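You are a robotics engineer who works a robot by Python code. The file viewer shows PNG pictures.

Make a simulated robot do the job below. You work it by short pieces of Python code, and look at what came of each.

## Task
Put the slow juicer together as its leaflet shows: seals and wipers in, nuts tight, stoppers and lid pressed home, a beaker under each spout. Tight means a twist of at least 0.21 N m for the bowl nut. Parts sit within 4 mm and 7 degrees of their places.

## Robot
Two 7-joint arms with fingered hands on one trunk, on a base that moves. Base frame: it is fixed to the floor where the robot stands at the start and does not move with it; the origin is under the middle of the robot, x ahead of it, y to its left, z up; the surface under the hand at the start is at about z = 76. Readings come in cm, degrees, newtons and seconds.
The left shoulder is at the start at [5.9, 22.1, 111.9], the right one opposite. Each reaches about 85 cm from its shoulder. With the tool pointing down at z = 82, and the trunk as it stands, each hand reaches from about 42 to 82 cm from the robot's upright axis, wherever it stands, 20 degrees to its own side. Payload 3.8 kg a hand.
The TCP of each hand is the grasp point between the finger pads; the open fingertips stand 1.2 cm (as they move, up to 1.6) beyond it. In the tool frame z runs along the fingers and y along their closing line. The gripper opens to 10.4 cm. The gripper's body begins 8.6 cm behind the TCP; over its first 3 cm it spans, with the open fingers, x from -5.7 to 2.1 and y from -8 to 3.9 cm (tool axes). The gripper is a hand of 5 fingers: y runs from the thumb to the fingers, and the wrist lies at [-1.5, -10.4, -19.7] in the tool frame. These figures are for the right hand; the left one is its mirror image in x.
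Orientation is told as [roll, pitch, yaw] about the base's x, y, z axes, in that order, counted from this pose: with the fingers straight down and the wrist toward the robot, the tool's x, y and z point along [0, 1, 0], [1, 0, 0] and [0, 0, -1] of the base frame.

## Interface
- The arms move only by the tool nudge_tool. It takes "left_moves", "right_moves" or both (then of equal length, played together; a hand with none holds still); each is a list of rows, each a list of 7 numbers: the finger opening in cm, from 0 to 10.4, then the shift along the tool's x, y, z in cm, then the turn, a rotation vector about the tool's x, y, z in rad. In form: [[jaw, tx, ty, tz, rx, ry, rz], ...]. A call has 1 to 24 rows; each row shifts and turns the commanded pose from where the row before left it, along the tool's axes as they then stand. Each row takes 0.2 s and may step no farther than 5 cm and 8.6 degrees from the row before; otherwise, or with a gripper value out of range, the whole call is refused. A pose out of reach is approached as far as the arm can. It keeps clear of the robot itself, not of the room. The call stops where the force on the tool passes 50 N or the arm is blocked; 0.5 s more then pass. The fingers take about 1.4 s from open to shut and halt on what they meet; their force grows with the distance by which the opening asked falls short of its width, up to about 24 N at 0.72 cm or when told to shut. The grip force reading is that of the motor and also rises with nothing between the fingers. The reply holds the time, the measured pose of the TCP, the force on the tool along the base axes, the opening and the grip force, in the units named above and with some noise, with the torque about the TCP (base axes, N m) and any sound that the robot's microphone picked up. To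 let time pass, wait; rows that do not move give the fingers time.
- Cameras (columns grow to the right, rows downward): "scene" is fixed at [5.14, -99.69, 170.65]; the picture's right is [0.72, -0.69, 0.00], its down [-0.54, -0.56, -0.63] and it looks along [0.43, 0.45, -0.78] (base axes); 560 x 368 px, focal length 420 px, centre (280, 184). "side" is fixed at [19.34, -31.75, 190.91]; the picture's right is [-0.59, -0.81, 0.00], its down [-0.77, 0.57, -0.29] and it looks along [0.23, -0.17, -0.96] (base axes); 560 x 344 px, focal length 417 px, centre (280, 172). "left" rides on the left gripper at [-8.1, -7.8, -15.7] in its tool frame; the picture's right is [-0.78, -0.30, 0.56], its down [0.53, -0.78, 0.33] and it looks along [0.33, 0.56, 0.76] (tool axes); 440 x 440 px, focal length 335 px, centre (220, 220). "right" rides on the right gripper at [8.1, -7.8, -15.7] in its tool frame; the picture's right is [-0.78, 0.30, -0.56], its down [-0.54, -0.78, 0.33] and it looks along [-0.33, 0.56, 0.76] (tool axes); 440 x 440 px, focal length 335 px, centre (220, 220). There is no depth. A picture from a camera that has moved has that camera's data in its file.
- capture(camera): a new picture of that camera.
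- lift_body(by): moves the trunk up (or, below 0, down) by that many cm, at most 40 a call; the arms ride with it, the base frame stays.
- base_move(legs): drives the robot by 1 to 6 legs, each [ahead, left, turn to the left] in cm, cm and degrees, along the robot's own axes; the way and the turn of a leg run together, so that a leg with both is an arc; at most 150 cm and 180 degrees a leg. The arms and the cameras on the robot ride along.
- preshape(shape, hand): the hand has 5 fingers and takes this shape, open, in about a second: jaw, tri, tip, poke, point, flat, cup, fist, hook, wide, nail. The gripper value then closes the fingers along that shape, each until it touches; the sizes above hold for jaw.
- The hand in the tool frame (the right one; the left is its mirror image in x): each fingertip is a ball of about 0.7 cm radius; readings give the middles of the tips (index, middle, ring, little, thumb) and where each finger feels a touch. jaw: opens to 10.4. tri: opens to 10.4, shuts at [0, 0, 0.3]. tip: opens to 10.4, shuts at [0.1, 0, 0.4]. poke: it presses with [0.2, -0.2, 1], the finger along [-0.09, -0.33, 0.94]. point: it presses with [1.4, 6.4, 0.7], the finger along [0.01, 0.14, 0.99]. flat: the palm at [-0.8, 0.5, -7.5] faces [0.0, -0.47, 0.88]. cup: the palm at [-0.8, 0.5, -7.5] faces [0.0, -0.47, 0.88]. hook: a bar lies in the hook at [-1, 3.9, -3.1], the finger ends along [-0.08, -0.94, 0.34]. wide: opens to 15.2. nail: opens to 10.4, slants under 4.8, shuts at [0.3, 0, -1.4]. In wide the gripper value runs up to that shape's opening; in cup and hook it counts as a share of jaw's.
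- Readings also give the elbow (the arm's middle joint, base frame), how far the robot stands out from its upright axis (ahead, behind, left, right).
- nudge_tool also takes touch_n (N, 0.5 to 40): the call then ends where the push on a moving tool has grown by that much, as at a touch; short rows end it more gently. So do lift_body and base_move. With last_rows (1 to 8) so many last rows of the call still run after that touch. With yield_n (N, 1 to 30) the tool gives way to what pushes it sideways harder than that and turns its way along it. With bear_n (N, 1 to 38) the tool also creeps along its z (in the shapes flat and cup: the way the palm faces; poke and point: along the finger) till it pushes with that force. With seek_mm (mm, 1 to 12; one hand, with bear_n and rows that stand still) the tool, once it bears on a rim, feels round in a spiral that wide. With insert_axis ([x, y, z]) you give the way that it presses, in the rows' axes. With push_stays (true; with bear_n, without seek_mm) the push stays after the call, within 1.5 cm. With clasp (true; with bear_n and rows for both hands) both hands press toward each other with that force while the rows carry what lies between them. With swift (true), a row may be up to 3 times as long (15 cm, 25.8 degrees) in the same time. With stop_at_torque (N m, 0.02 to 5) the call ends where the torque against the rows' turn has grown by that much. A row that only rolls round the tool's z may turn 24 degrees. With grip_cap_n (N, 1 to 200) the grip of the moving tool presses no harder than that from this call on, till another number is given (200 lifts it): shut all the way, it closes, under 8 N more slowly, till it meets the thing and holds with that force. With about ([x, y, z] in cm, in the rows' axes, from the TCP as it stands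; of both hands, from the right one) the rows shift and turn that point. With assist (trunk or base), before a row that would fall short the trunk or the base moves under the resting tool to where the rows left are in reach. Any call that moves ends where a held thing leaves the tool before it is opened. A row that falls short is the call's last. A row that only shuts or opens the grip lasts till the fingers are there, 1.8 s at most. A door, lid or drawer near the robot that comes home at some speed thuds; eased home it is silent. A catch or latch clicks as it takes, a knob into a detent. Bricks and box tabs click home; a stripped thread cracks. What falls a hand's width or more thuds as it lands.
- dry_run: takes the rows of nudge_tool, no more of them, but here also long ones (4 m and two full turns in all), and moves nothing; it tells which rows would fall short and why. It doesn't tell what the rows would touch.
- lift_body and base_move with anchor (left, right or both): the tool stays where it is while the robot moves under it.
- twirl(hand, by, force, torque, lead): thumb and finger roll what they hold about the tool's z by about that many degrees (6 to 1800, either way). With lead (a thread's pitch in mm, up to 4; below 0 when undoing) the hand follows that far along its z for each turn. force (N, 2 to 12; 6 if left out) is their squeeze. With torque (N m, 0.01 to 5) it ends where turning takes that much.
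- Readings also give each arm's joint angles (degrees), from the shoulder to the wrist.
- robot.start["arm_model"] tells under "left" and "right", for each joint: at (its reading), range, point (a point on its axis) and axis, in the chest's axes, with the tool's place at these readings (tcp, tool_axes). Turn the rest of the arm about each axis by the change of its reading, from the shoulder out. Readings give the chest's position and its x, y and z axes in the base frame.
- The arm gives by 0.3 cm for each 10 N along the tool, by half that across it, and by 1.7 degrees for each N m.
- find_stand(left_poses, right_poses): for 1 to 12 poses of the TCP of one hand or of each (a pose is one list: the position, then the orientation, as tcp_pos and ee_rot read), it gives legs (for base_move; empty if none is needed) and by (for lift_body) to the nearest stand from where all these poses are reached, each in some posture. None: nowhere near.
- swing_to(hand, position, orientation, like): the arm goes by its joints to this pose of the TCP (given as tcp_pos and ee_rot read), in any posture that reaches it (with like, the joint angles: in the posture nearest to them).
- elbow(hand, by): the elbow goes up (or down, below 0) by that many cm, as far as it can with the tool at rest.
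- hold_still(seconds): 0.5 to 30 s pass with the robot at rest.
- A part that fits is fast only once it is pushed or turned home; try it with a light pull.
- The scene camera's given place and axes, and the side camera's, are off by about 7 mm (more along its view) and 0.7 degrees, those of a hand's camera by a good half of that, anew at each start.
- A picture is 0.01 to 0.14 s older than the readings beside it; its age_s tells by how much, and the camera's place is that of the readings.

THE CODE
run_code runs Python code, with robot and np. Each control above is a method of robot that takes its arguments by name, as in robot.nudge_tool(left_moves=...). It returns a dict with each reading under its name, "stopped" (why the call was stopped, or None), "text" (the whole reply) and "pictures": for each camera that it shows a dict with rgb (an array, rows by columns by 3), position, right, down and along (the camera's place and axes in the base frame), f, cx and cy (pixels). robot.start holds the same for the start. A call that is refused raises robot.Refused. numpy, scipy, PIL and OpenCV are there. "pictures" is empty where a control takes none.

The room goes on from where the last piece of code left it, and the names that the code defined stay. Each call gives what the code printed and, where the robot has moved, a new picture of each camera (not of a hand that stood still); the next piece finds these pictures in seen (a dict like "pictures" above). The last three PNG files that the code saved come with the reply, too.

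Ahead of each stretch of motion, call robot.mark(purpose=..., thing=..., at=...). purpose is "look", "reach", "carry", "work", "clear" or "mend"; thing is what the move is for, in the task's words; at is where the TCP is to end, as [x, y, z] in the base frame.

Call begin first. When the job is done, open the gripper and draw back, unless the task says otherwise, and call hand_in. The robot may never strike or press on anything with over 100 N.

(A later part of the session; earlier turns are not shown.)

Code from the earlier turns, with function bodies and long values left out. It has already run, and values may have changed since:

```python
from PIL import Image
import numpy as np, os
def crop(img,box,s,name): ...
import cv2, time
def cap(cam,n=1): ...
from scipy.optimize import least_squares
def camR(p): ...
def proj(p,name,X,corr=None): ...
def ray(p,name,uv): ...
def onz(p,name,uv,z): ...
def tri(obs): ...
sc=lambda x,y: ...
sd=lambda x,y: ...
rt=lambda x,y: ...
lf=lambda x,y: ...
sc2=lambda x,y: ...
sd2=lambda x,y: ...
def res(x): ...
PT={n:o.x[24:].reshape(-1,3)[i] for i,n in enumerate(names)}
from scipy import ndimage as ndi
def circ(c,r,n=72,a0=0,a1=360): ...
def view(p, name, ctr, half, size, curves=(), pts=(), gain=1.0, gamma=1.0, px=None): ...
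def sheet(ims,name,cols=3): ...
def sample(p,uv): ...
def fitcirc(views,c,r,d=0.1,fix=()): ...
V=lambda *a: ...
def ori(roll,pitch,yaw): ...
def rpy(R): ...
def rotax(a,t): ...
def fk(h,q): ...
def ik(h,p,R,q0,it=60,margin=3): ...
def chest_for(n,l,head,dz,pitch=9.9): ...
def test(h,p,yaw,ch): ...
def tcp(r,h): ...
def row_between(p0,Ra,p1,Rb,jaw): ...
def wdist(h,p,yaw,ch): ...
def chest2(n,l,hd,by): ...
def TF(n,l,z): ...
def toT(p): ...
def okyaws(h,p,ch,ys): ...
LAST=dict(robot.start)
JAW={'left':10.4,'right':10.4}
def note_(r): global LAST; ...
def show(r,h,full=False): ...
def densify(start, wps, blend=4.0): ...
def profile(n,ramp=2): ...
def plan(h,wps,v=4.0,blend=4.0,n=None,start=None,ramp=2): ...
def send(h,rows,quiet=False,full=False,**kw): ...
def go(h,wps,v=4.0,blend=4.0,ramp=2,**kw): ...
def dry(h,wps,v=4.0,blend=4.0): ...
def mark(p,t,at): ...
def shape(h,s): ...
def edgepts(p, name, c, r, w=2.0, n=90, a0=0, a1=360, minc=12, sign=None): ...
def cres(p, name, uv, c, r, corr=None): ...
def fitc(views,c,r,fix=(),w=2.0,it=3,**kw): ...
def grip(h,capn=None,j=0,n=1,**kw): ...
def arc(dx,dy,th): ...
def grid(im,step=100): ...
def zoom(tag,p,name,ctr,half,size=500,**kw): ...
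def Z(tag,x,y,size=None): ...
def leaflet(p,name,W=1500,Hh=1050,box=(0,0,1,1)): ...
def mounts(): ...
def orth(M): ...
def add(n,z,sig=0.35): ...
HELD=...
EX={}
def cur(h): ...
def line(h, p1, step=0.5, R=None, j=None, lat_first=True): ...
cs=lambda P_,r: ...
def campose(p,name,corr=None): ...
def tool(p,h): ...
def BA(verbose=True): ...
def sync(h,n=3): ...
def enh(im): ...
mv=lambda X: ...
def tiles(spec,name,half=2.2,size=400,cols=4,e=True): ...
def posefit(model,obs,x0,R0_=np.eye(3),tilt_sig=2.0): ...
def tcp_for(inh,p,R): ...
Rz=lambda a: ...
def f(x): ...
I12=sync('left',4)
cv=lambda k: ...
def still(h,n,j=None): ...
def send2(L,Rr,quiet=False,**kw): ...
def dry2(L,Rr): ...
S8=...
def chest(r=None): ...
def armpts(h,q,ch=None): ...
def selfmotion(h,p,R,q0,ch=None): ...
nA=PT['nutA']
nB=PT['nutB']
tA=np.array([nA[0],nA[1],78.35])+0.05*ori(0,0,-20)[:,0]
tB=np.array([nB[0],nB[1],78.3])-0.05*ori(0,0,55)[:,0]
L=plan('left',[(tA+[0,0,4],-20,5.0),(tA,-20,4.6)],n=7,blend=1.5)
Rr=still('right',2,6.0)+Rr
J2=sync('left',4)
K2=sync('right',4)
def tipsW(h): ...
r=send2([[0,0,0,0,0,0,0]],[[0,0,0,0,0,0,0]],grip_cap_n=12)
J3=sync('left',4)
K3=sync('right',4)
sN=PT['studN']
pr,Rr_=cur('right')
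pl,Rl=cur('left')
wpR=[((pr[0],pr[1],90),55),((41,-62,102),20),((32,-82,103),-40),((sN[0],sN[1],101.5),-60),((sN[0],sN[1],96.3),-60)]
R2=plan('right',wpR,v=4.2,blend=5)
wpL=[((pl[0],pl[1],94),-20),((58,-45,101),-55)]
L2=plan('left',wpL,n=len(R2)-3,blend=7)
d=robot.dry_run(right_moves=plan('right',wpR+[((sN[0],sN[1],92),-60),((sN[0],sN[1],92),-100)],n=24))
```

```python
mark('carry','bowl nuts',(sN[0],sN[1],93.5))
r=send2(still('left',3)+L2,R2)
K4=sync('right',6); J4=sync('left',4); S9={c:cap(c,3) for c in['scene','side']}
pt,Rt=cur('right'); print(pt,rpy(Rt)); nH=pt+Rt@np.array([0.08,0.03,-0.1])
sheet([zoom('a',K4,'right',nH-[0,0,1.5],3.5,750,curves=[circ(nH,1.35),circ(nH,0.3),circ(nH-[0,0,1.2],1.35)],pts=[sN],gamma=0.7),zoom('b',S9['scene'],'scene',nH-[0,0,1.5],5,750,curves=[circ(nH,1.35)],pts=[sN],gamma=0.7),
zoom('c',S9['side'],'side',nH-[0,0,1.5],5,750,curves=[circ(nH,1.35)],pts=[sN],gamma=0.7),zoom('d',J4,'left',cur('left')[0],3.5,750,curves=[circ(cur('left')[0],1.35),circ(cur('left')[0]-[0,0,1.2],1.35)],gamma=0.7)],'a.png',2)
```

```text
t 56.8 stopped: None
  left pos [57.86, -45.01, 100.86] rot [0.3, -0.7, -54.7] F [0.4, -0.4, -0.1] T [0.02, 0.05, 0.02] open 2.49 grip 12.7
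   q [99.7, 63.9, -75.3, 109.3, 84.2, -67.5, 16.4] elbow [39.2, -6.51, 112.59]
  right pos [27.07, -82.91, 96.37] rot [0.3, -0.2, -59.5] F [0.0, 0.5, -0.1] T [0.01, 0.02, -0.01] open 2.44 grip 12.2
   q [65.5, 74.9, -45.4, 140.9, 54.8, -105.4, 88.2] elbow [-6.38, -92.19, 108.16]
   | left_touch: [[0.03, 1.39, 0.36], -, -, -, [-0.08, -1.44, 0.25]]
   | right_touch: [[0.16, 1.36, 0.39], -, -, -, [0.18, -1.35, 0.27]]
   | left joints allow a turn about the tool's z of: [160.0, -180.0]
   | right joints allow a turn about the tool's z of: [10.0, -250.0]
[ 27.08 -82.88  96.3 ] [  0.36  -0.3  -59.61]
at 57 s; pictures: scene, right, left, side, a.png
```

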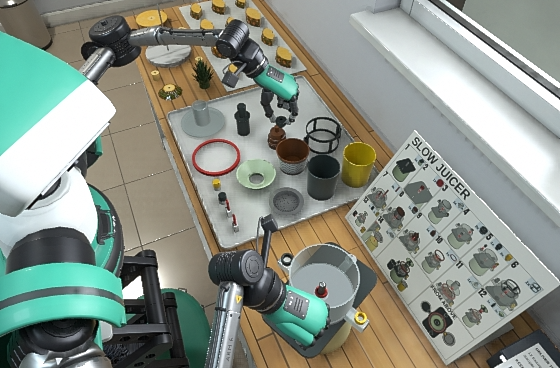

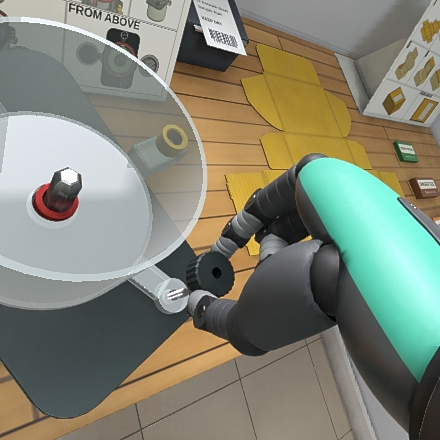

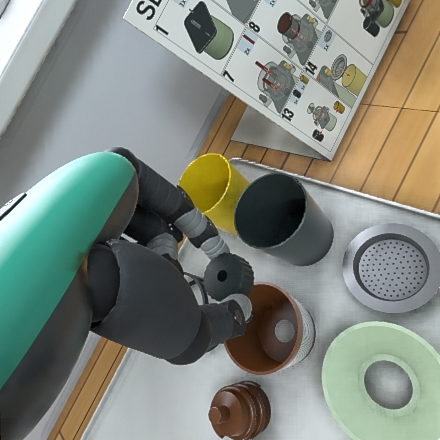

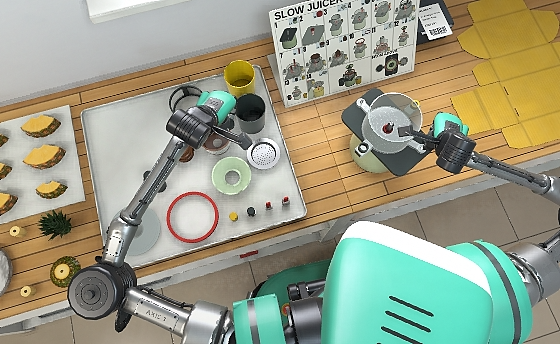

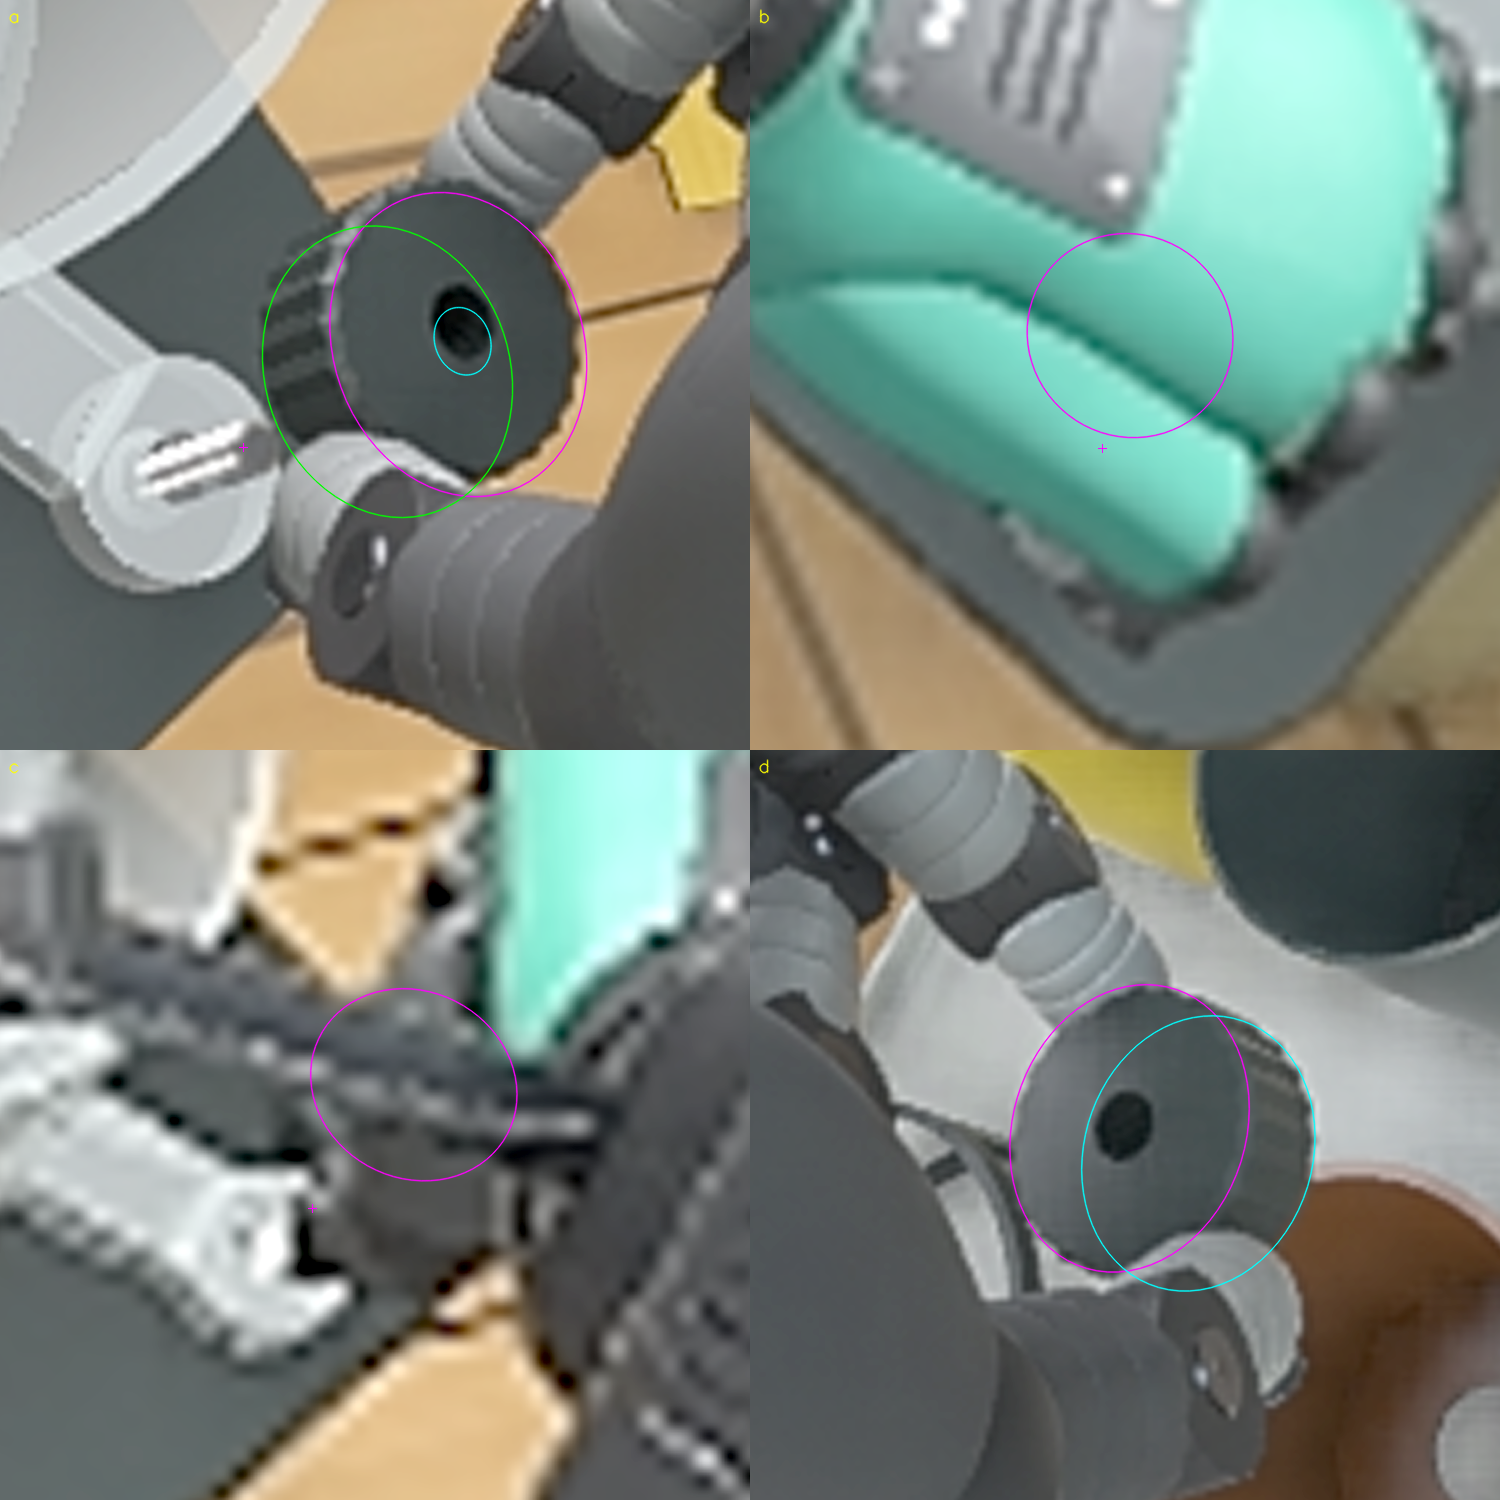

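```python
zN=Z('a',460,322); zL=Z('d',374,376)
bc=np.array([36.18,-79.15,90.55]); 
for k in('ycollar','kcollar'): PT[k+'P']=bc+Rz(23.25)@(PT[k]-PT['bowlhole'])
tiles([(K4,'right',sN),(K4,'right',PT['shaft']),(K4,'right',PT['ycollarP']),(S8['scene'],'scene',PT['ycollarP']),(S8['scene'],'scene',PT['kcollarP']),(S8['side'],'side',PT['kcollarP']),(S9['side'],'side',PT['kcollarP']),(I12,'left',PT['ycollarP'])],'a.png',half=2,e=False)
print(PT['ycollarP'],PT['kcollarP'])
```

```text
[ 36.82 -88.29  93.42] [ 35.03 -70.36  94.18]
at 57 s; pictures: a.png
```

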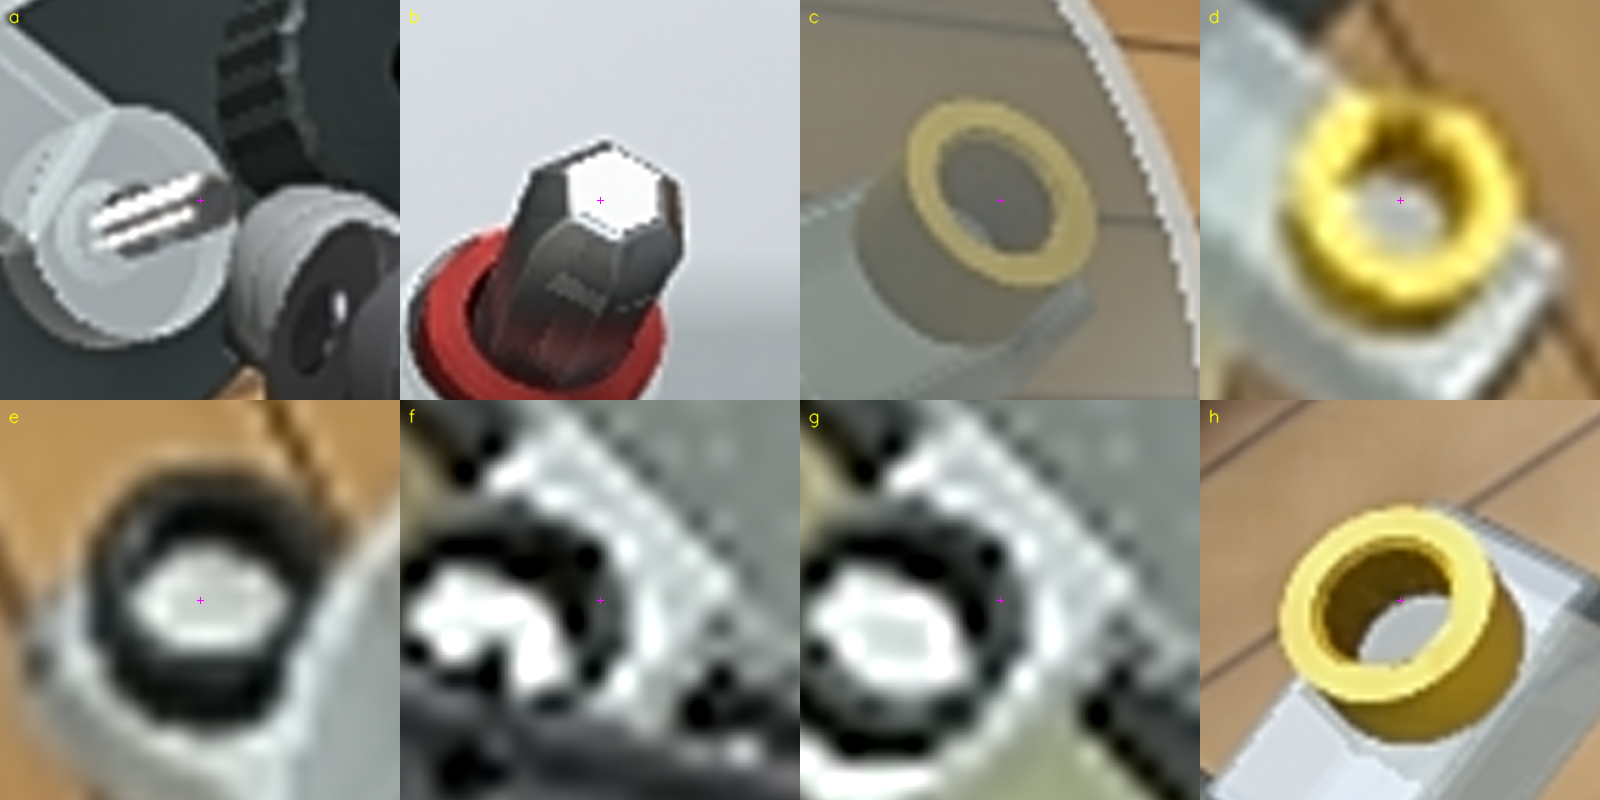

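```python
add('studN',Z('a',215,198),0.3); add('shaft',Z('b',215,190),0.25)
add('ycollarP',Z('c',200,192),0.25); add('ycollarP',Z('d',207,188),0.3); add('ycollarP',Z('h',187,205),0.25); add('kcollarP',Z('e',208,180),0.4); add('kcollarP',Z('g',110,205),0.4)
HELD['nutBH']=dict(prior=np.array([0.12,0.03,-0.1]),sig=np.array([0.1,0.06,0.15]),obs=[(*zN,0.25,(K4,'right'))])
HELD['nutAH']=dict(prior=np.array([-0.03,-0.03,-0.05]),sig=np.array([0.1,0.06,0.15]),obs=[(*zL,0.25,(J4,'left'))])
BA(verbose=['studN','studF','shaft','ycollarP','kcollarP','nutBH','nutAH','nutB','nutA'])
pt,Rt=tool(K4,'right'); EX['right']=(pt,Rt,LAST['t']); print(pt)
```

```text
scene [-0.01 -0.11  0.73 -0.06 -0.14 -0.1 ] +- [0.28 0.29 0.3  0.15 0.15 0.16]
side [ 0.11  0.07 -0.76  0.04  0.05  0.04] +- [0.4  0.41 0.22 0.21 0.19 0.09]
right [-0.03  0.22 -0.54 -0.05  0.15 -0.08] +- [0.09 0.07 0.12 0.1  0.12 0.07]
left [ 0.07  0.24  0.23 -0.32 -0.27  0.13] +- [0.08 0.07 0.13 0.13 0.12 0.09]
nutA [68.67 -9.77 78.48] [0.15 0.08 0.27] [('sc', [-0.2, 0.5]), ('si', [0.1, 0.1]), ('le', [0.3, 0.1]), ('le', [-0.0, -0.0]), ('le', [-0.1, 0.0])]
nutB [ 41.18 -49.18  78.42] [0.09 0.05 0.2 ] [('sc', [-0.0, 0.1]), ('si', [-0.1, 0.2]), ('ri', [-0.1, -0.0]), ('ri', [-0.0, -0.0]), ('ri', [0.0, 0.0])]
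shaft [ 36.18 -79.16  94.46] [0.05 0.04 0.13] [('sc', [0.1, 0.2]), ('si', [0.3, 0.3]), ('le', [-0.2, -0.1]), ('sc', [0.2, -0.0]), ('le', [-0.0, 0.0]), ('ri', [0.3, -0.1]), ('le', [0.1, 0.1]), ('ri', [-0.0, 0.2])]
studF [ 46.08 -78.51  92.36] [0.14 0.07 0.22] [('sc', [-0.2, -0.4]), ('si', [0.0, -0.2]), ('le', [0.1, -0.0])]
studN [ 26.9  -82.79  92.27] [0.05 0.05 0.14] [('le', [0.0, 0.0]), ('le', [0.0, 0.0]), ('sc', [-0.1, 0.1]), ('si', [0.1, 0.1]), ('le', [-0.0, 0.0]), ('ri', [0.0, -0.2])]
ycollarP [ 36.88 -88.25  93.37] [0.05 0.07 0.14] [('ri', [-0.0, -0.1]), ('sc', [-0.2, 0.2]), ('le', [0.0, 0.0])]
kcollarP [ 35.55 -69.95  93.35] [0.1  0.09 0.24] [('sc', [0.1, -0.1]), ('si', [0.0, 0.1])]
nutBH [ 0.18  0.05 -0.1 ] [('ri', [0.0, 0.0])]
nutAH [-0.03 -0.03 -0.06] [('le', [0.0, 0.0])]
[ 27.11 -82.87  96.27]
at 57 s; pictures: none, as the robot has not moved
```

```python
sN=PT['studN']; Rv=ori(0,0,-60); off=Rv@HELD['nutBH']['x']; tg=np.array([sN[0]-off[0],sN[1]-off[1],92.2]); print(tg)
r=send('right',line('right',tg,0.35,R=Rv),touch_n=3,full=True)
K5=sync('right',6); pt,Rt=cur('right'); print(pt,rpy(Rt)); nH=pt+Rt@HELD['nutBH']['x']
sheet([zoom('a',K5,'right',nH-[0,0,1.0],3.5,750,curves=[circ(nH,1.35),circ(nH,0.3),circ(nH-[0,0,1.2],1.35),circ((sN[0],sN[1],90.55),1.3)],gamma=0.7)],'a.png',2)
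```

```text
[ 26.72 -82.84  92.2 ]
t 59.7 stopped: stopped in row 12 (right hand): the force on the tool changed by as much as was asked; the commanded pose now lies on the row's line, as far along as the tool got
  right pos [26.8, -82.91, 92.89] rot [0.1, 0.1, -60.0] F [0.1, 0.2, 1.5] T [-0.01, 0.03, 0.01] open 2.57 grip 12.5
   q [60.8, 76.6, -48.0, 141.7, 50.2, -101.4, 90.7] elbow [-7.27, -91.7, 107.82]
   tips [[0.06, 1.82, 0.33], [-0.9, -0.28, -5.8], [-2.53, -0.38, -6.62], [-3.74, -0.46, -7.1], [0.12, -1.87, 0.28]]
   | left_touch: [[0.02, 1.42, 0.4], -, -, -, [0.07, -1.4, 0.31]]
   | right_touch: [[0.03, 1.37, 0.28], -, -, -, [0.14, -1.31, 0.34]]
   | right joints allow a turn about the tool's z of: [20.0, -260.0]
   | stopped in row 12 (right hand): the force on the tool changed by as much as was asked; the commanded pose now lies on the row's line, as far along as the tool got
[ 26.77 -82.87  92.86] [  0.15   0.26 -60.12]
at 60 s; pictures: scene, right, side, a.png
```

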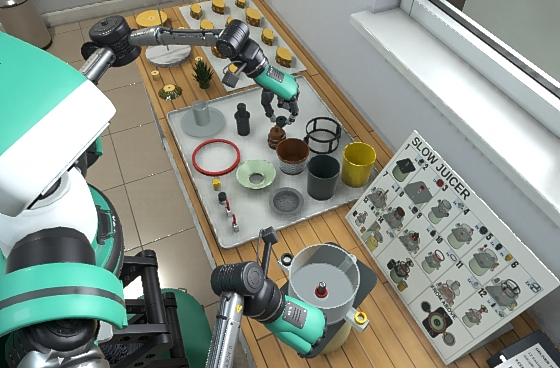

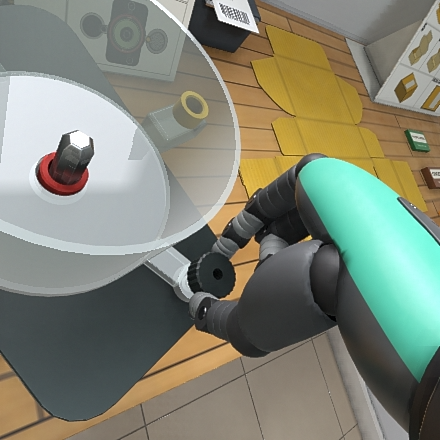

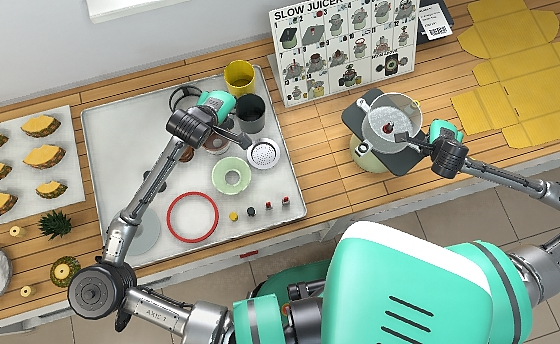

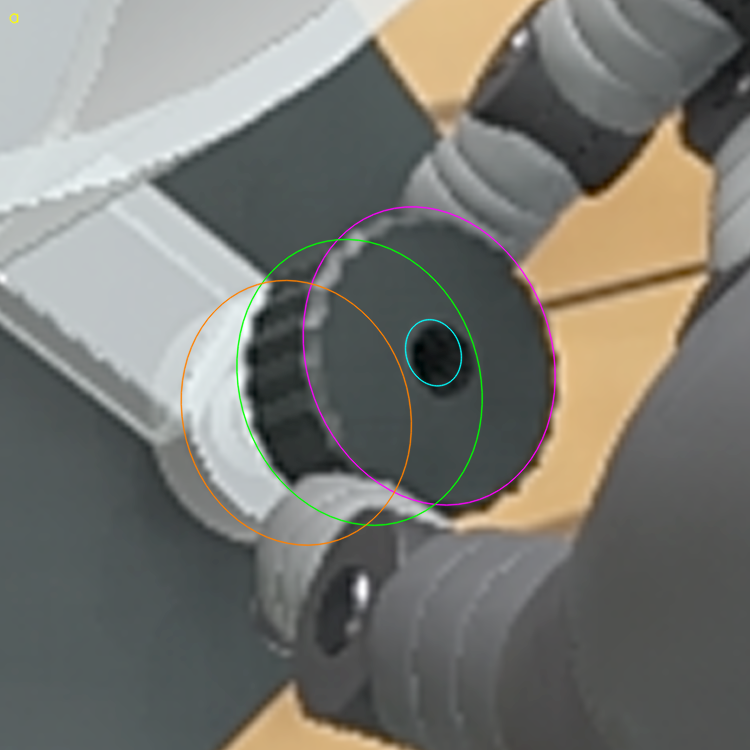

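```python
mark('work','bowl nut',(26.75,-82.85,92.45))
r=note_(robot.twirl(hand='right',by=540,force=8,torque=0.3,lead=1.5)); show(r,'right',True); print([k for k in r if k not in robot.start])
K6=sync('right',6); pt,Rt=cur('right'); print(pt,rpy(Rt))
sheet([zoom('a',K6,'right',nH-[0,0,1.0],3.5,750,curves=[circ(nH,1.35),circ(nH,0.3),circ(nH-[0,0,1.2],1.35),circ((sN[0],sN[1],90.55),1.3)],gamma=0.7)],'a.png',2)
```

```text
t 86.0 stopped: None
  right pos [26.79, -82.95, 92.58] rot [0.1, 0.2, -60.0] F [0.6, 0.1, 0.7] T [-0.01, -0.01, -0.02] open 3.11 grip 0.1
   q [60.5, 76.6, -48.3, 141.7, 49.8, -101.1, 90.9] elbow [-7.27, -91.7, 107.82]
   tips [[0.82, 2.21, 0.44], [-0.88, -0.33, -5.06], [-2.46, -0.59, -5.95], [-3.7, -0.71, -6.68], [-0.58, -2.07, 0.31]]
   | left_touch: [[-0.02, 1.48, 0.39], -, -, -, [-0.1, -1.46, 0.31]]
   | fingers rolled: 540.0
   | strokes: 13
['left_touch', 'fingers rolled', 'strokes']
[ 26.83 -82.85  92.56] [  0.12   0.33 -60.03]
at 86 s; pictures: scene, right, side, a.png
```

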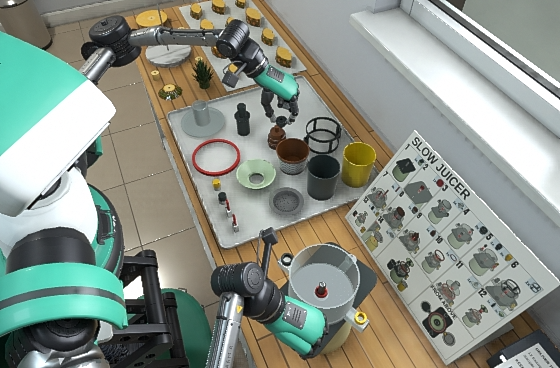

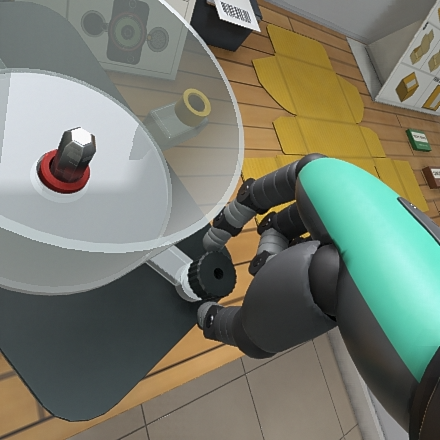

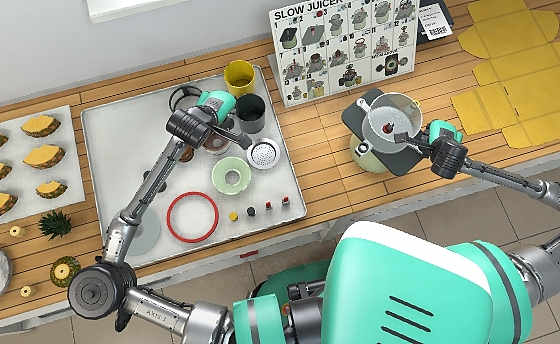

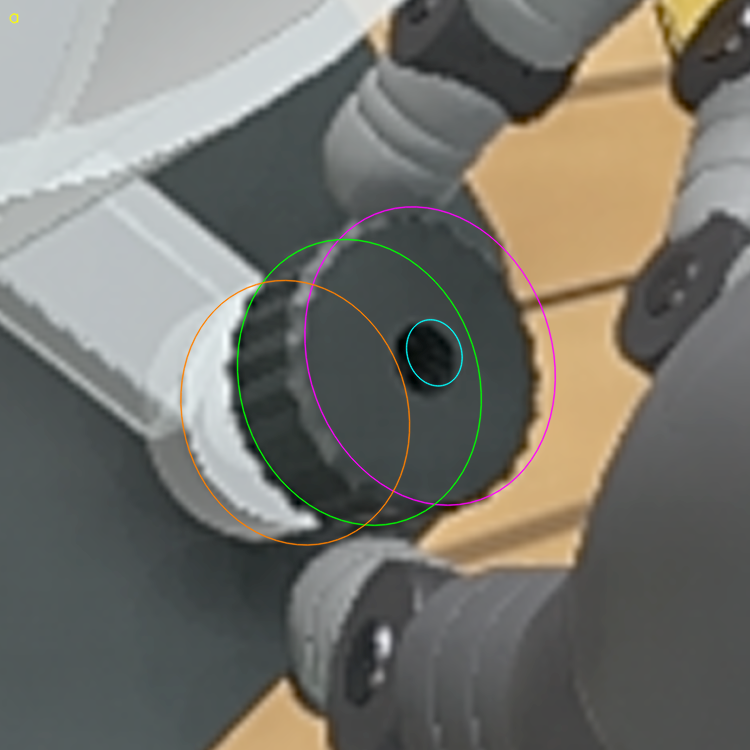

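```python
def align(p,ref,name,pts,half=14):
    # shift the view's place so that static landmarks sit as they do in the reference view
    ds=[]
    for X in pts:
        h=1.6
        a=view(ref,name,X,h,128).astype(np.float32).mean(-1); s1=view.last[1]
        b=view(p,name,X,h,128).astype(np.float32).mean(-1); s2=view.last[1]
        Wm=np.eye(2,3,dtype=np.float32)
        try: _,Wm=cv2.findTransformECC(a,b,Wm,cv2.MOTION_TRANSLATION,(3,100,1e-5),None,5)
        except Exception as e: continue
        ds.append((X,proj(p,name,X)+Wm[:,2]/s2))
    d0=p['dp'].copy()
    def f(d):
        p['dp']=d; return np.r_[np.concatenate([(proj(p,name,X)-uv)/0.15 for X,uv in ds]),(d-p['dp0'])/0.06]
    o=least_squares(f,d0); p['dp']=o.x; print('align',o.x-d0,np.round(o.fun[:-3]*0.15,2)); return o.x
def darkc(p,name,X,half=0.55):
    im=view(p,name,X,half,200).astype(np.float32).mean(-1); o,s=view.last
    th=(np.percentile(im,5)+np.percentile(im,70))/2; m=im<th; lab,n=ndi.label(m); k=np.argmax(ndi.sum(m,lab,range(1,n+1)))+1
    cy,cx=ndi.center_of_mass(lab==k); return o+(np.array([cx,cy])+0.5)/s
def zonaxis(p,name,uv,xy):
    t,d=ray(p,name,uv); s=((np.array(xy)-t[:2])@d[:2])/(d[:2]@d[:2]); X=t+s*d; return X[2],np.linalg.norm(X[:2]-xy)
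for p in(K5,K6):
    align(p,K4,'right',[PT['shaft'],PT['ycollarP']])
    uv=darkc(p,'right',nH); print(uv,zonaxis(p,'right',uv,sN[:2]),tool(p,'right')[0])
```

```text
align [ 0.02 -0.03  0.01] [ 0.   -0.07  0.    0.08]
[217.81 274.1 ] (np.float64(93.11332956251968), np.float64(0.004225509726763499)) [ 26.79 -82.9   92.87]
align [-0.05 -0.04  0.06] [-0.05 -0.1   0.1   0.14]
[218.51 273.53] (np.float64(92.93721490016176), np.float64(0.005832120212475062)) [ 26.79 -82.89  92.62]
at 86 s; pictures: none, as the robot has not moved
```

```python
r=note_(robot.twirl(hand='right',by=1240,force=8,torque=0.3,lead=1.25)); show(r,'right',True)
K7=sync('right',6); pt,Rt=cur('right'); print(pt,rpy(Rt))
align(K7,K4,'right',[PT['shaft'],PT['ycollarP']]); uv=darkc(K7,'right',np.r_[sN[:2],92.7]); print(uv,zonaxis(K7,'right',uv,sN[:2]))
sheet([zoom('a',K7,'right',nH-[0,0,1.0],3.5,750,curves=[circ(nH,1.35),circ(nH,0.3),circ(nH-[0,0,1.2],1.35),circ((sN[0],sN[1],90.55),1.3)],gamma=0.7)],'a.png',2)
```

```text
t 146.9 stopped: None
  right pos [25.64, -82.99, 92.27] rot [-0.4, 0.0, -76.9] F [0.7, 0.5, 0.2] T [-0.02, 0.03, 0.0] open 3.42 grip 0.0
   q [64.3, 70.5, -52.9, 139.8, 49.1, -115.1, 106.1] elbow [-4.34, -92.16, 106.58]
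   tips [[-0.02, 2.4, 0.44], [-0.89, -0.41, -4.67], [-2.53, -0.69, -5.6], [-3.54, -0.78, -6.1], [0.02, -2.41, 0.29]]
   | left_mean force: [0.1, -0.25, 0.03]
   | left_touch: [[-0.02, 1.45, 0.4], -, -, -, [-0.14, -1.41, 0.31]]
   | right_mean force: [-0.99, -0.36, -0.3]
   | fingers rolled: 685.0
   | strokes: 17
[ 25.64 -83.03  92.34] [ -0.38   0.03 -77.02]
align [-0.02 -0.1   0.07] [ 0.02 -0.    0.01 -0.02]
[201.07 265.08] (np.float64(92.57040541436868), np.float64(0.04167769183959331))
at 147 s; pictures: scene, right, side, a.png
```

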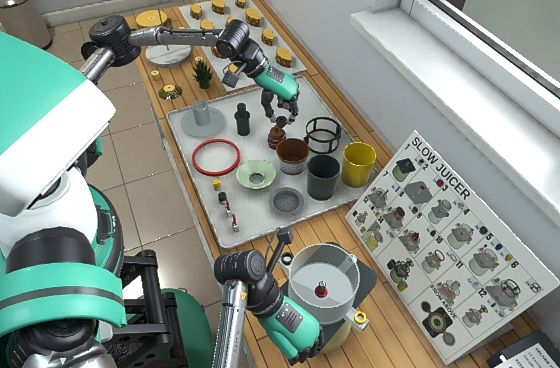

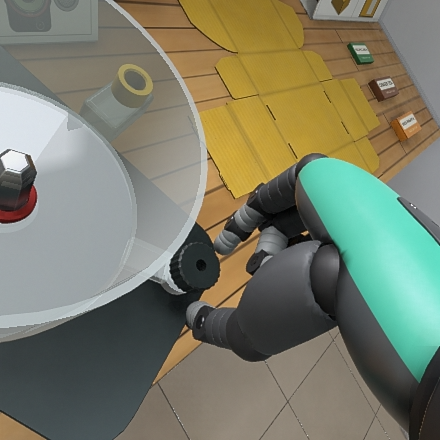

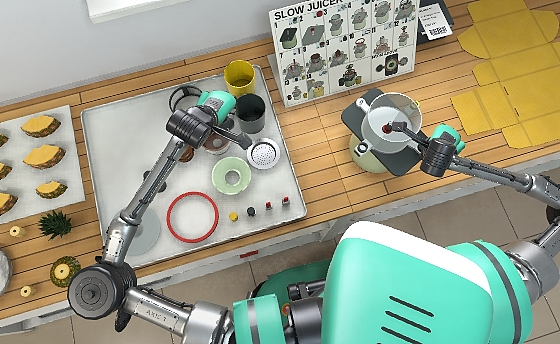

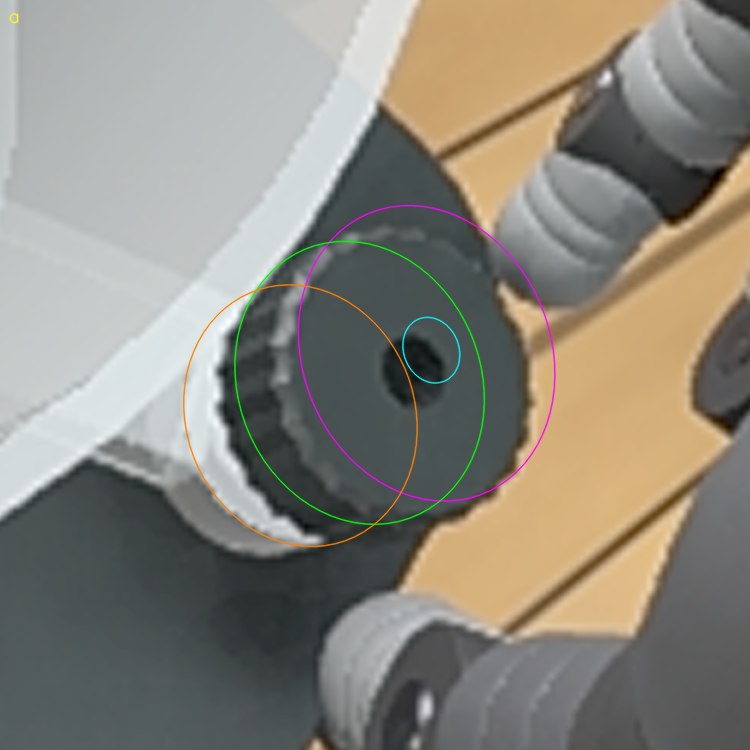

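```python
print(r['text']); print({k:v for k,v in r.items() if k not in robot.start})
sheet([zoom('a',cap('scene',2),'scene',PT['shaft'],16,750,pts=[PT['shaft'],PT['ycollarP'],PT['kcollarP']]),zoom('b',cap('side',2),'side',PT['shaft'],16,750,pts=[PT['shaft'],PT['studF'],PT['kcollarP']])],'a.png')
```

```text
t: 146.9
left_tcp_pos: [57.91, -45.03, 100.87]
left_ee_rot: [0.3, -0.7, -54.7]
left_wrist_force: [-0.6, 1.1, 0.3]
left_mean force: [0.1, -0.25, 0.03]
left_ft_torque: [-0.01, -0.02, 0.02]
left_opening: 2.26
left_finger_force: 12.0
left_shape: tip
left_fingertips: [[0.01, 1.83, 0.43], [0.81, -0.2, -5.86], [2.5, -0.38, -6.46], [3.65, -0.56, -7.13], [-0.04, -1.8, 0.27]]
left_touch: [[-0.02, 1.45, 0.4], -, -, -, [-0.14, -1.41, 0.31]]
left_joint angles: [99.6, 63.8, -75.3, 109.2, 84.2, -67.5, 16.4]
left_elbow: [39.41, -6.5, 112.6]
right_tcp_pos: [25.64, -82.99, 92.27]
right_ee_rot: [-0.4, 0.0, -76.9]
right_wrist_force: [0.7, 0.5, 0.2]
right_mean force: [-0.99, -0.36, -0.3]
right_ft_torque: [-0.02, 0.03, 0.0]
right_opening: 3.42
right_finger_force: 0.0
right_shape: tip
right_fingertips: [[-0.02, 2.4, 0.44], [-0.89, -0.41, -4.67], [-2.53, -0.69, -5.6], [-3.54, -0.78, -6.1], [0.02, -2.41, 0.29]]
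right_joint angles: [64.3, 70.5, -52.9, 139.8, 49.1, -115.1, 106.1]
right_elbow: [-4.34, -92.16, 106.58]
trunk travel left (down, up): [-19.9, 25.7]
robot x, y, heading: [0.64, -40.46, -24.1]
stands out: [59.3, 38.3, 54.2, 55.9]
chest position: [2.3, -41.45, 112.65]
chest axes: [[0.8974, -0.4061, -0.1728], [0.4123, 0.9111, 0.0], [0.1574, -0.0712, 0.985]]
fingers rolled: 685.0
strokes: 17
{'left_mean force': [0.1, -0.25, 0.03], 'left_touch': [[-0.02, 1.45, 0.4], None, None, None, [-0.14, -1.41, 0.31]], 'right_mean force': [-0.99, -0.36, -0.3], 'fingers rolled': 685.0, 'strokes': 17}
at 147 s; pictures: a.png
```

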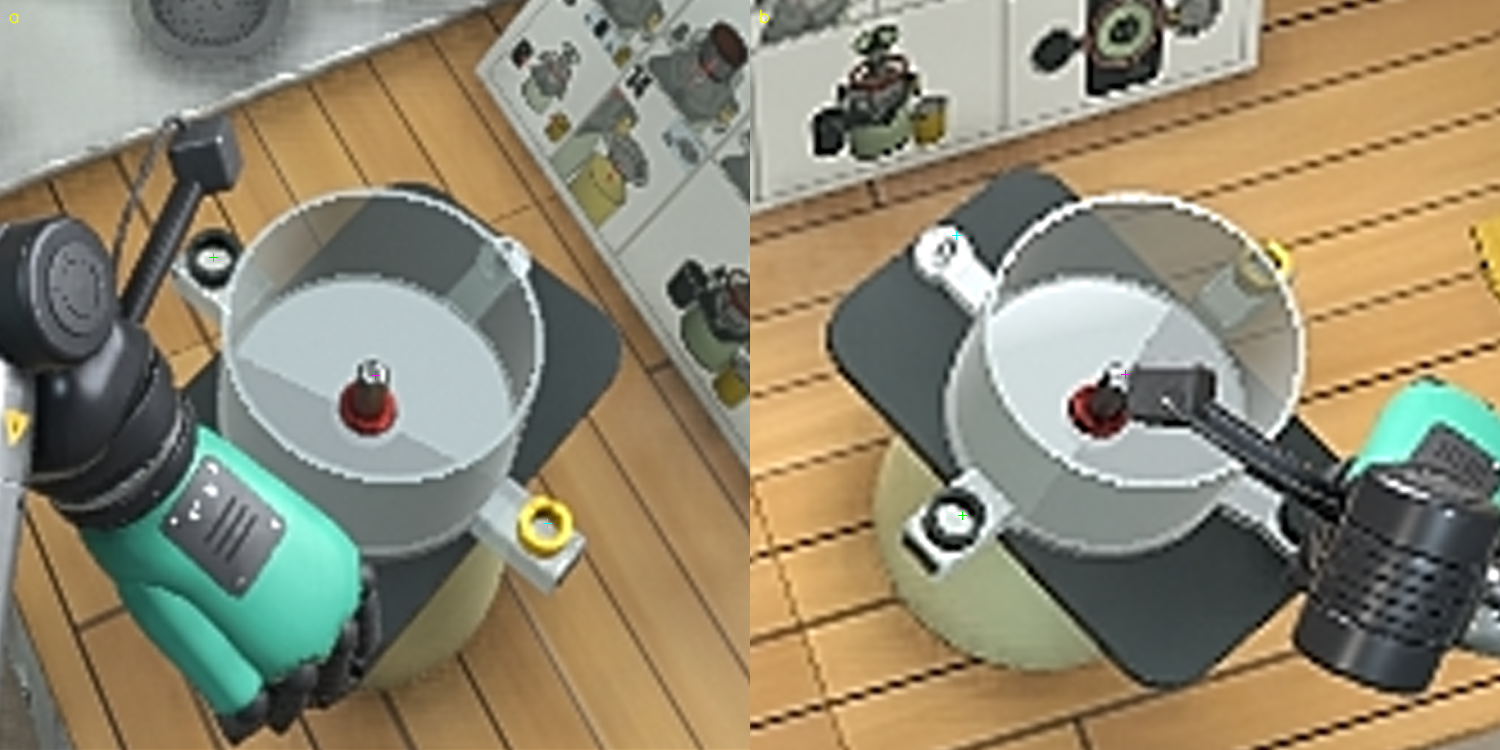

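```python
ax=np.array([26.9,-82.8]); 
def onaxis(h,ax,z,yaw):
    Rv=ori(0,0,yaw); off=Rv@np.array([0.1 if h=='right' else -0.05,0,0]); return np.array([ax[0]-off[0],ax[1]-off[1],z]),Rv
p1,R1=onaxis('right',ax,92.3,-48)
rows=plan('right',[(p1,R1,4.2)],n=5,ramp=1)
for x in rows: x[0]=4.2
turn=[[0,0,0,0,0,0,np.radians(3)]]*10
d=robot.dry_run(right_moves=rows+turn); print(d['text'].split('\n')[0])
print(selfmotion('right',*onaxis('right',ax,92.3,-75),LAST['right_joint angles'])[::2])
```

```text
every row is in reach
[(-13, array([ 150.29,   62.83, -142.27,  138.44,   67.12,  -88.94,  120.48]), array([ -3.29, -90.78, 122.01])), (-11, array([ 138.15,   68.05, -129.42,  138.44,   63.55,  -94.94,  117.73]), array([ -3.67, -91.79, 118.58])), (-9, array([ 125.05,   71.  , -115.8 ,  138.44,   60.66,  -99.31,  115.4 ]), array([ -3.85, -92.27, 115.93])), (-7, array([ 111.58,   72.45, -101.91,  138.44,   58.11, -102.81,  113.29]), array([ -3.93, -92.49, 113.73])), (-5, array([  98.  ,   72.8 ,  -87.95,  138.44,   55.65, -105.91,  111.21]), array([ -3.95, -92.54, 111.71])), (-3, array([  84.45,   72.15,  -74.01,  138.44,   52.98, -108.96,  108.91]), array([ -3.91, -92.45, 109.67])), (-1, array([  71.14,   70.33,  -60.26,  138.44,   49.76, -112.26,  106.09]), array([ -3.8 , -92.18, 107.38]))]
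at 147 s; pictures: scene, side
```

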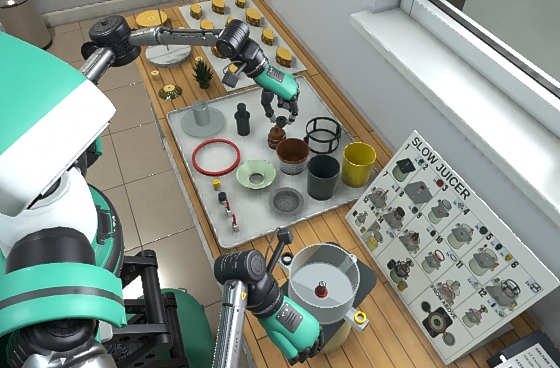

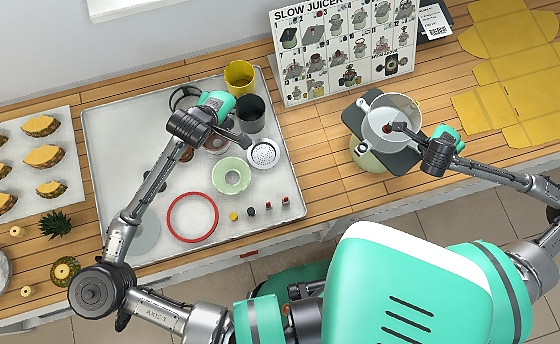

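```python
import ast
def dtips(h,row):
    d=robot.dry_run(**{h+'_moves':[[JAW[h] if JAW[h]>0 else 0,*row]]})
    ln=[x for x in d['text'].split('\n') if x.startswith(h+' fingertips')][0]; return np.array(ast.literal_eval(ln.split(':',1)[1].strip()))
def cmdpose(h):
    a=dtips(h,[0]*6); bx=dtips(h,[100,0,0,0,0,0]); by=dtips(h,[0,100,0,0,0,0]); cz=dtips(h,[0,0,0,0,0,np.pi]); cx=dtips(h,[0,0,0,np.pi,0,0]); cy=dtips(h,[0,0,0,0,np.pi,0])
    X=(bx-a).mean(0)/100; Y=(by-a).mean(0)/100
    return (a+cz+cx+cy).mean(0)/4, orth(np.array([X,Y,np.cross(X,Y)]).T)
t0=time.time(); JAW['right']=3.4
pc,Rc_=cmdpose('right'); print(pc,rpy(Rc_),cur('right')[0],rpy(cur('right')[1]),time.time()-t0)
pc,Rc_=cmdpose('left'); print(pc,rpy(Rc_),cur('left')[0],rpy(cur('left')[1]))
```

```text
[ 25.61 -83.07  92.3 ] [ -0.34  -0.06 -77.2 ] [ 25.64 -83.03  92.34] [ -0.38   0.03 -77.02] 1.7027149200439453
[ 57.86 -44.98 100.86] [  0.3   -0.58 -54.66] [ 57.91 -45.03 100.87] [  0.3  -0.7 -54.7]
at 147 s; pictures: scene, side
```

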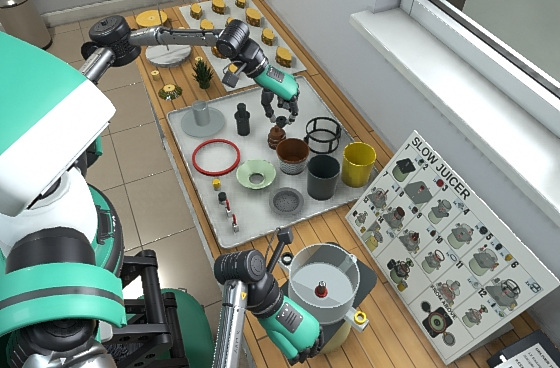

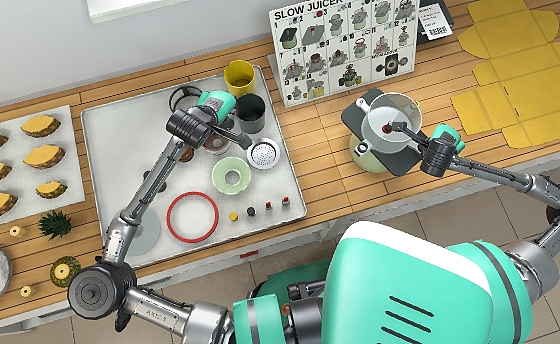

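```python
CM={}
def cmd(h):
    if h not in CM or CM[h][2]!=LAST['t']: CM[h]=(*cmdpose(h),LAST['t'])
    return CM[h][0].copy(),CM[h][1].copy()
_plan=plan
def plan(h,wps,v=4.0,blend=4.0,n=None,start=None,ramp=2):
    if start is None: start=(*cmd(h),JAW[h])
    return _plan(h,wps,v,blend,n,start,ramp)
def line(h,p1,step=0.5,R=None,j=None,lat_first=True):
    p0,Ra=cmd(h); p1=np.array(p1,float); d=p1-p0; n=max(1,int(np.ceil(abs(d[2])/step))) if lat_first else max(1,int(np.ceil(np.linalg.norm(d)/step)))
    Rb=Ra if R is None else (ori(0,0,R) if np.isscalar(R) else R); rows=[];pp,Rp=p0,Ra
    for i in range(1,n+1):
        p=p0+d*i/n
        if lat_first: p[:2]=p1[:2]
        rows.append([float(x) for x in row_between(pp,Rp,p,Rb,JAW[h] if j is None else j)]); pp,Rp=p,Rb
    return rows
rows=plan('right',[(p1,R1,4.2)],n=5,ramp=1)
for x in rows: x[0]=4.2
r=send('right',rows+[[0,0,0,0,0,0,0]],grip_cap_n=24,full=True)
if r['right_opening']>2.0 and not r['stopped']:
    r=send('right',[[0,0,0,0,0,0,float(np.radians(1.5))]]*19+[[0,0,0,0,0,0,0]],stop_at_torque=0.3,full=True)
K8=sync('right',4)
sheet([zoom('a',K8,'right',np.r_[ax,91.8],3.5,750,curves=[circ(np.r_[ax,92.57],1.35)],gamma=0.7)],'a.png',2)
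```

```text
t 150.2 stopped: None
  right pos [26.74, -82.99, 92.35] rot [-0.1, -0.1, -48.1] F [-0.8, -1.2, -0.8] T [0.01, 0.0, 0.04] open 2.35 grip 18.5
   q [61.3, 83.9, -50.4, 143.1, 51.8, -88.0, 81.0] elbow [-10.16, -91.86, 109.78]
   tips [[-0.02, 1.51, 0.27], [-0.91, -0.3, -5.19], [-2.46, -0.71, -6.04], [-3.56, -0.77, -6.62], [0.05, -2.15, 0.26]]
   | left_touch: [[0.1, 1.41, 0.41], -, -, -, [-0.06, -1.34, 0.28]]
   | right_touch: [[0.06, 1.12, 0.28], -, -, -, [0.11, -1.66, 0.24]]
   | right joints allow a turn about the tool's z of: [30.0, -240.0]
t 156.0 stopped: None
  right pos [26.84, -82.9, 92.23] rot [-0.3, 0.1, -75.9] F [-3.1, 1.7, -0.8] T [-0.01, -0.01, 0.25] open 1.98 grip 24.3
   q [64.6, 68.1, -53.4, 137.9, 47.8, -115.3, 104.8] elbow [-3.3, -91.75, 105.74]
   tips [[0.14, 1.56, 0.43], [-0.9, -0.16, -5.72], [-2.53, -0.4, -6.51], [-3.61, -0.66, -7.01], [0.11, -2.0, 0.27]]
   | left_touch: [[-0.08, 1.33, 0.41], -, -, -, [-0.16, -1.42, 0.35]]
   | right_touch: [[0.12, 1.2, 0.37], -, -, -, [0.18, -1.61, 0.32]]
   | right joints allow a turn about the tool's z of: [0.0, -270.0]
at 156 s; pictures: scene, right, side, a.png
```

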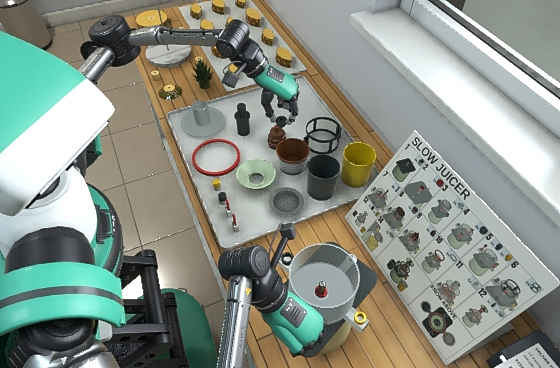

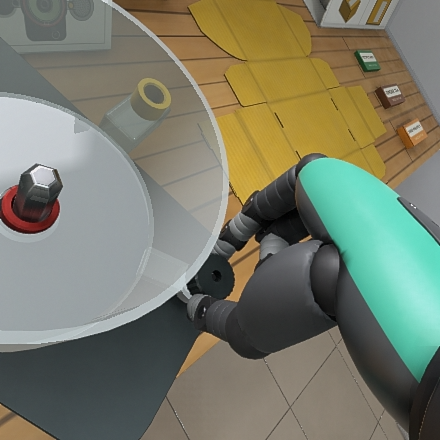

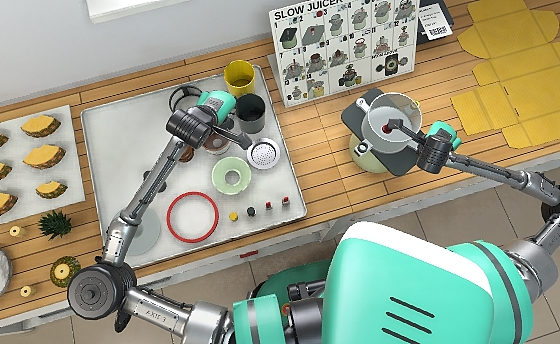

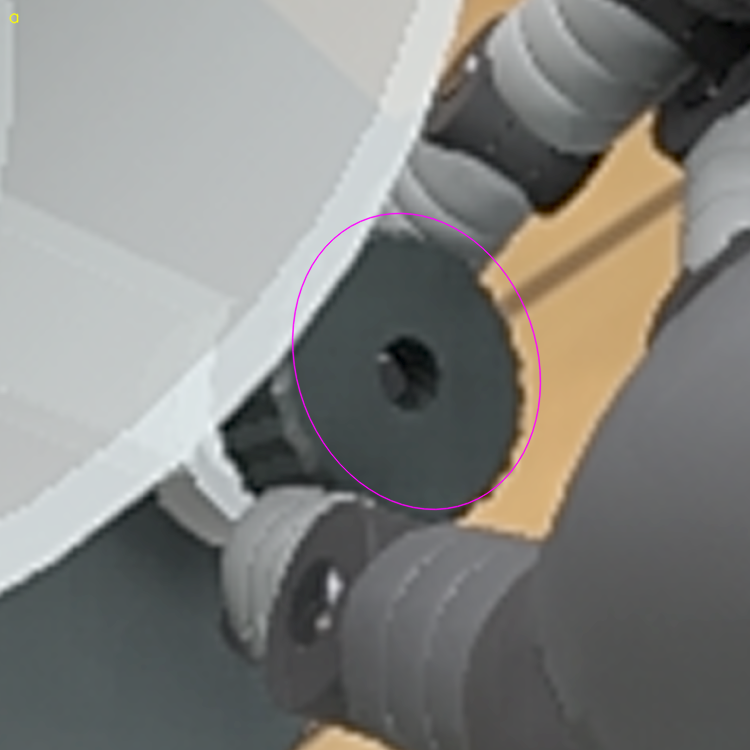

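```python
Ts=[]
for i in range(4):
    r=note_(robot.hold_still(seconds=0.5)); Ts.append(r['right_ft_torque']); print(r['right_ft_torque'],r.get('right_mean force'),r.get('right_touch'))
print(np.mean(Ts,0))
# did the nut turn? unwrap its edge in the pictures before and after
def unwrap(p,name,c,r0,r1,nz=None):
    a=np.radians(np.arange(0,360,0.5)); rr=np.linspace(r0,r1,60)
    X=np.stack([c[0]+rr[:,None]*np.cos(a),c[1]+rr[:,None]*np.sin(a),np.full((60,720),c[2])],-1)
    return np.clip(sample(p,proj(p,name,X))*2,0,255).astype(np.uint8)
ims=[]
for p in(K7,K8):
    uv=darkc(p,'right',np.r_[ax,92.57]); c=onz(p,'right',uv,92.57); ims.append(cv2.resize(unwrap(p,'right',c,1.0,1.9),None,fx=2,fy=3))
Image.fromarray(np.vstack(ims)).save('a.png')
```

```text
[-0.01, 0.03, 0.27] [-2.08, 1.19, 0.15] [[0.15, 1.19, 0.44], None, None, None, [0.21, -1.48, 0.31]]
[-0.01, 0.01, 0.29] [-2.87, 1.28, 0.04] [[0.15, 1.14, 0.39], None, None, None, [0.21, -1.49, 0.23]]
[-0.03, 0.0, 0.28] [-2.65, 1.58, 0.06] [[0.16, 1.26, 0.38], None, None, None, [0.15, -1.49, 0.24]]
[-0.02, -0.02, 0.28] [-2.33, 1.64, -0.06] [[0.21, 1.14, 0.44], None, None, None, [0.2, -1.47, 0.3]]
[-0.02  0.01  0.28]
at 158 s; pictures: scene, side, a.png
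```

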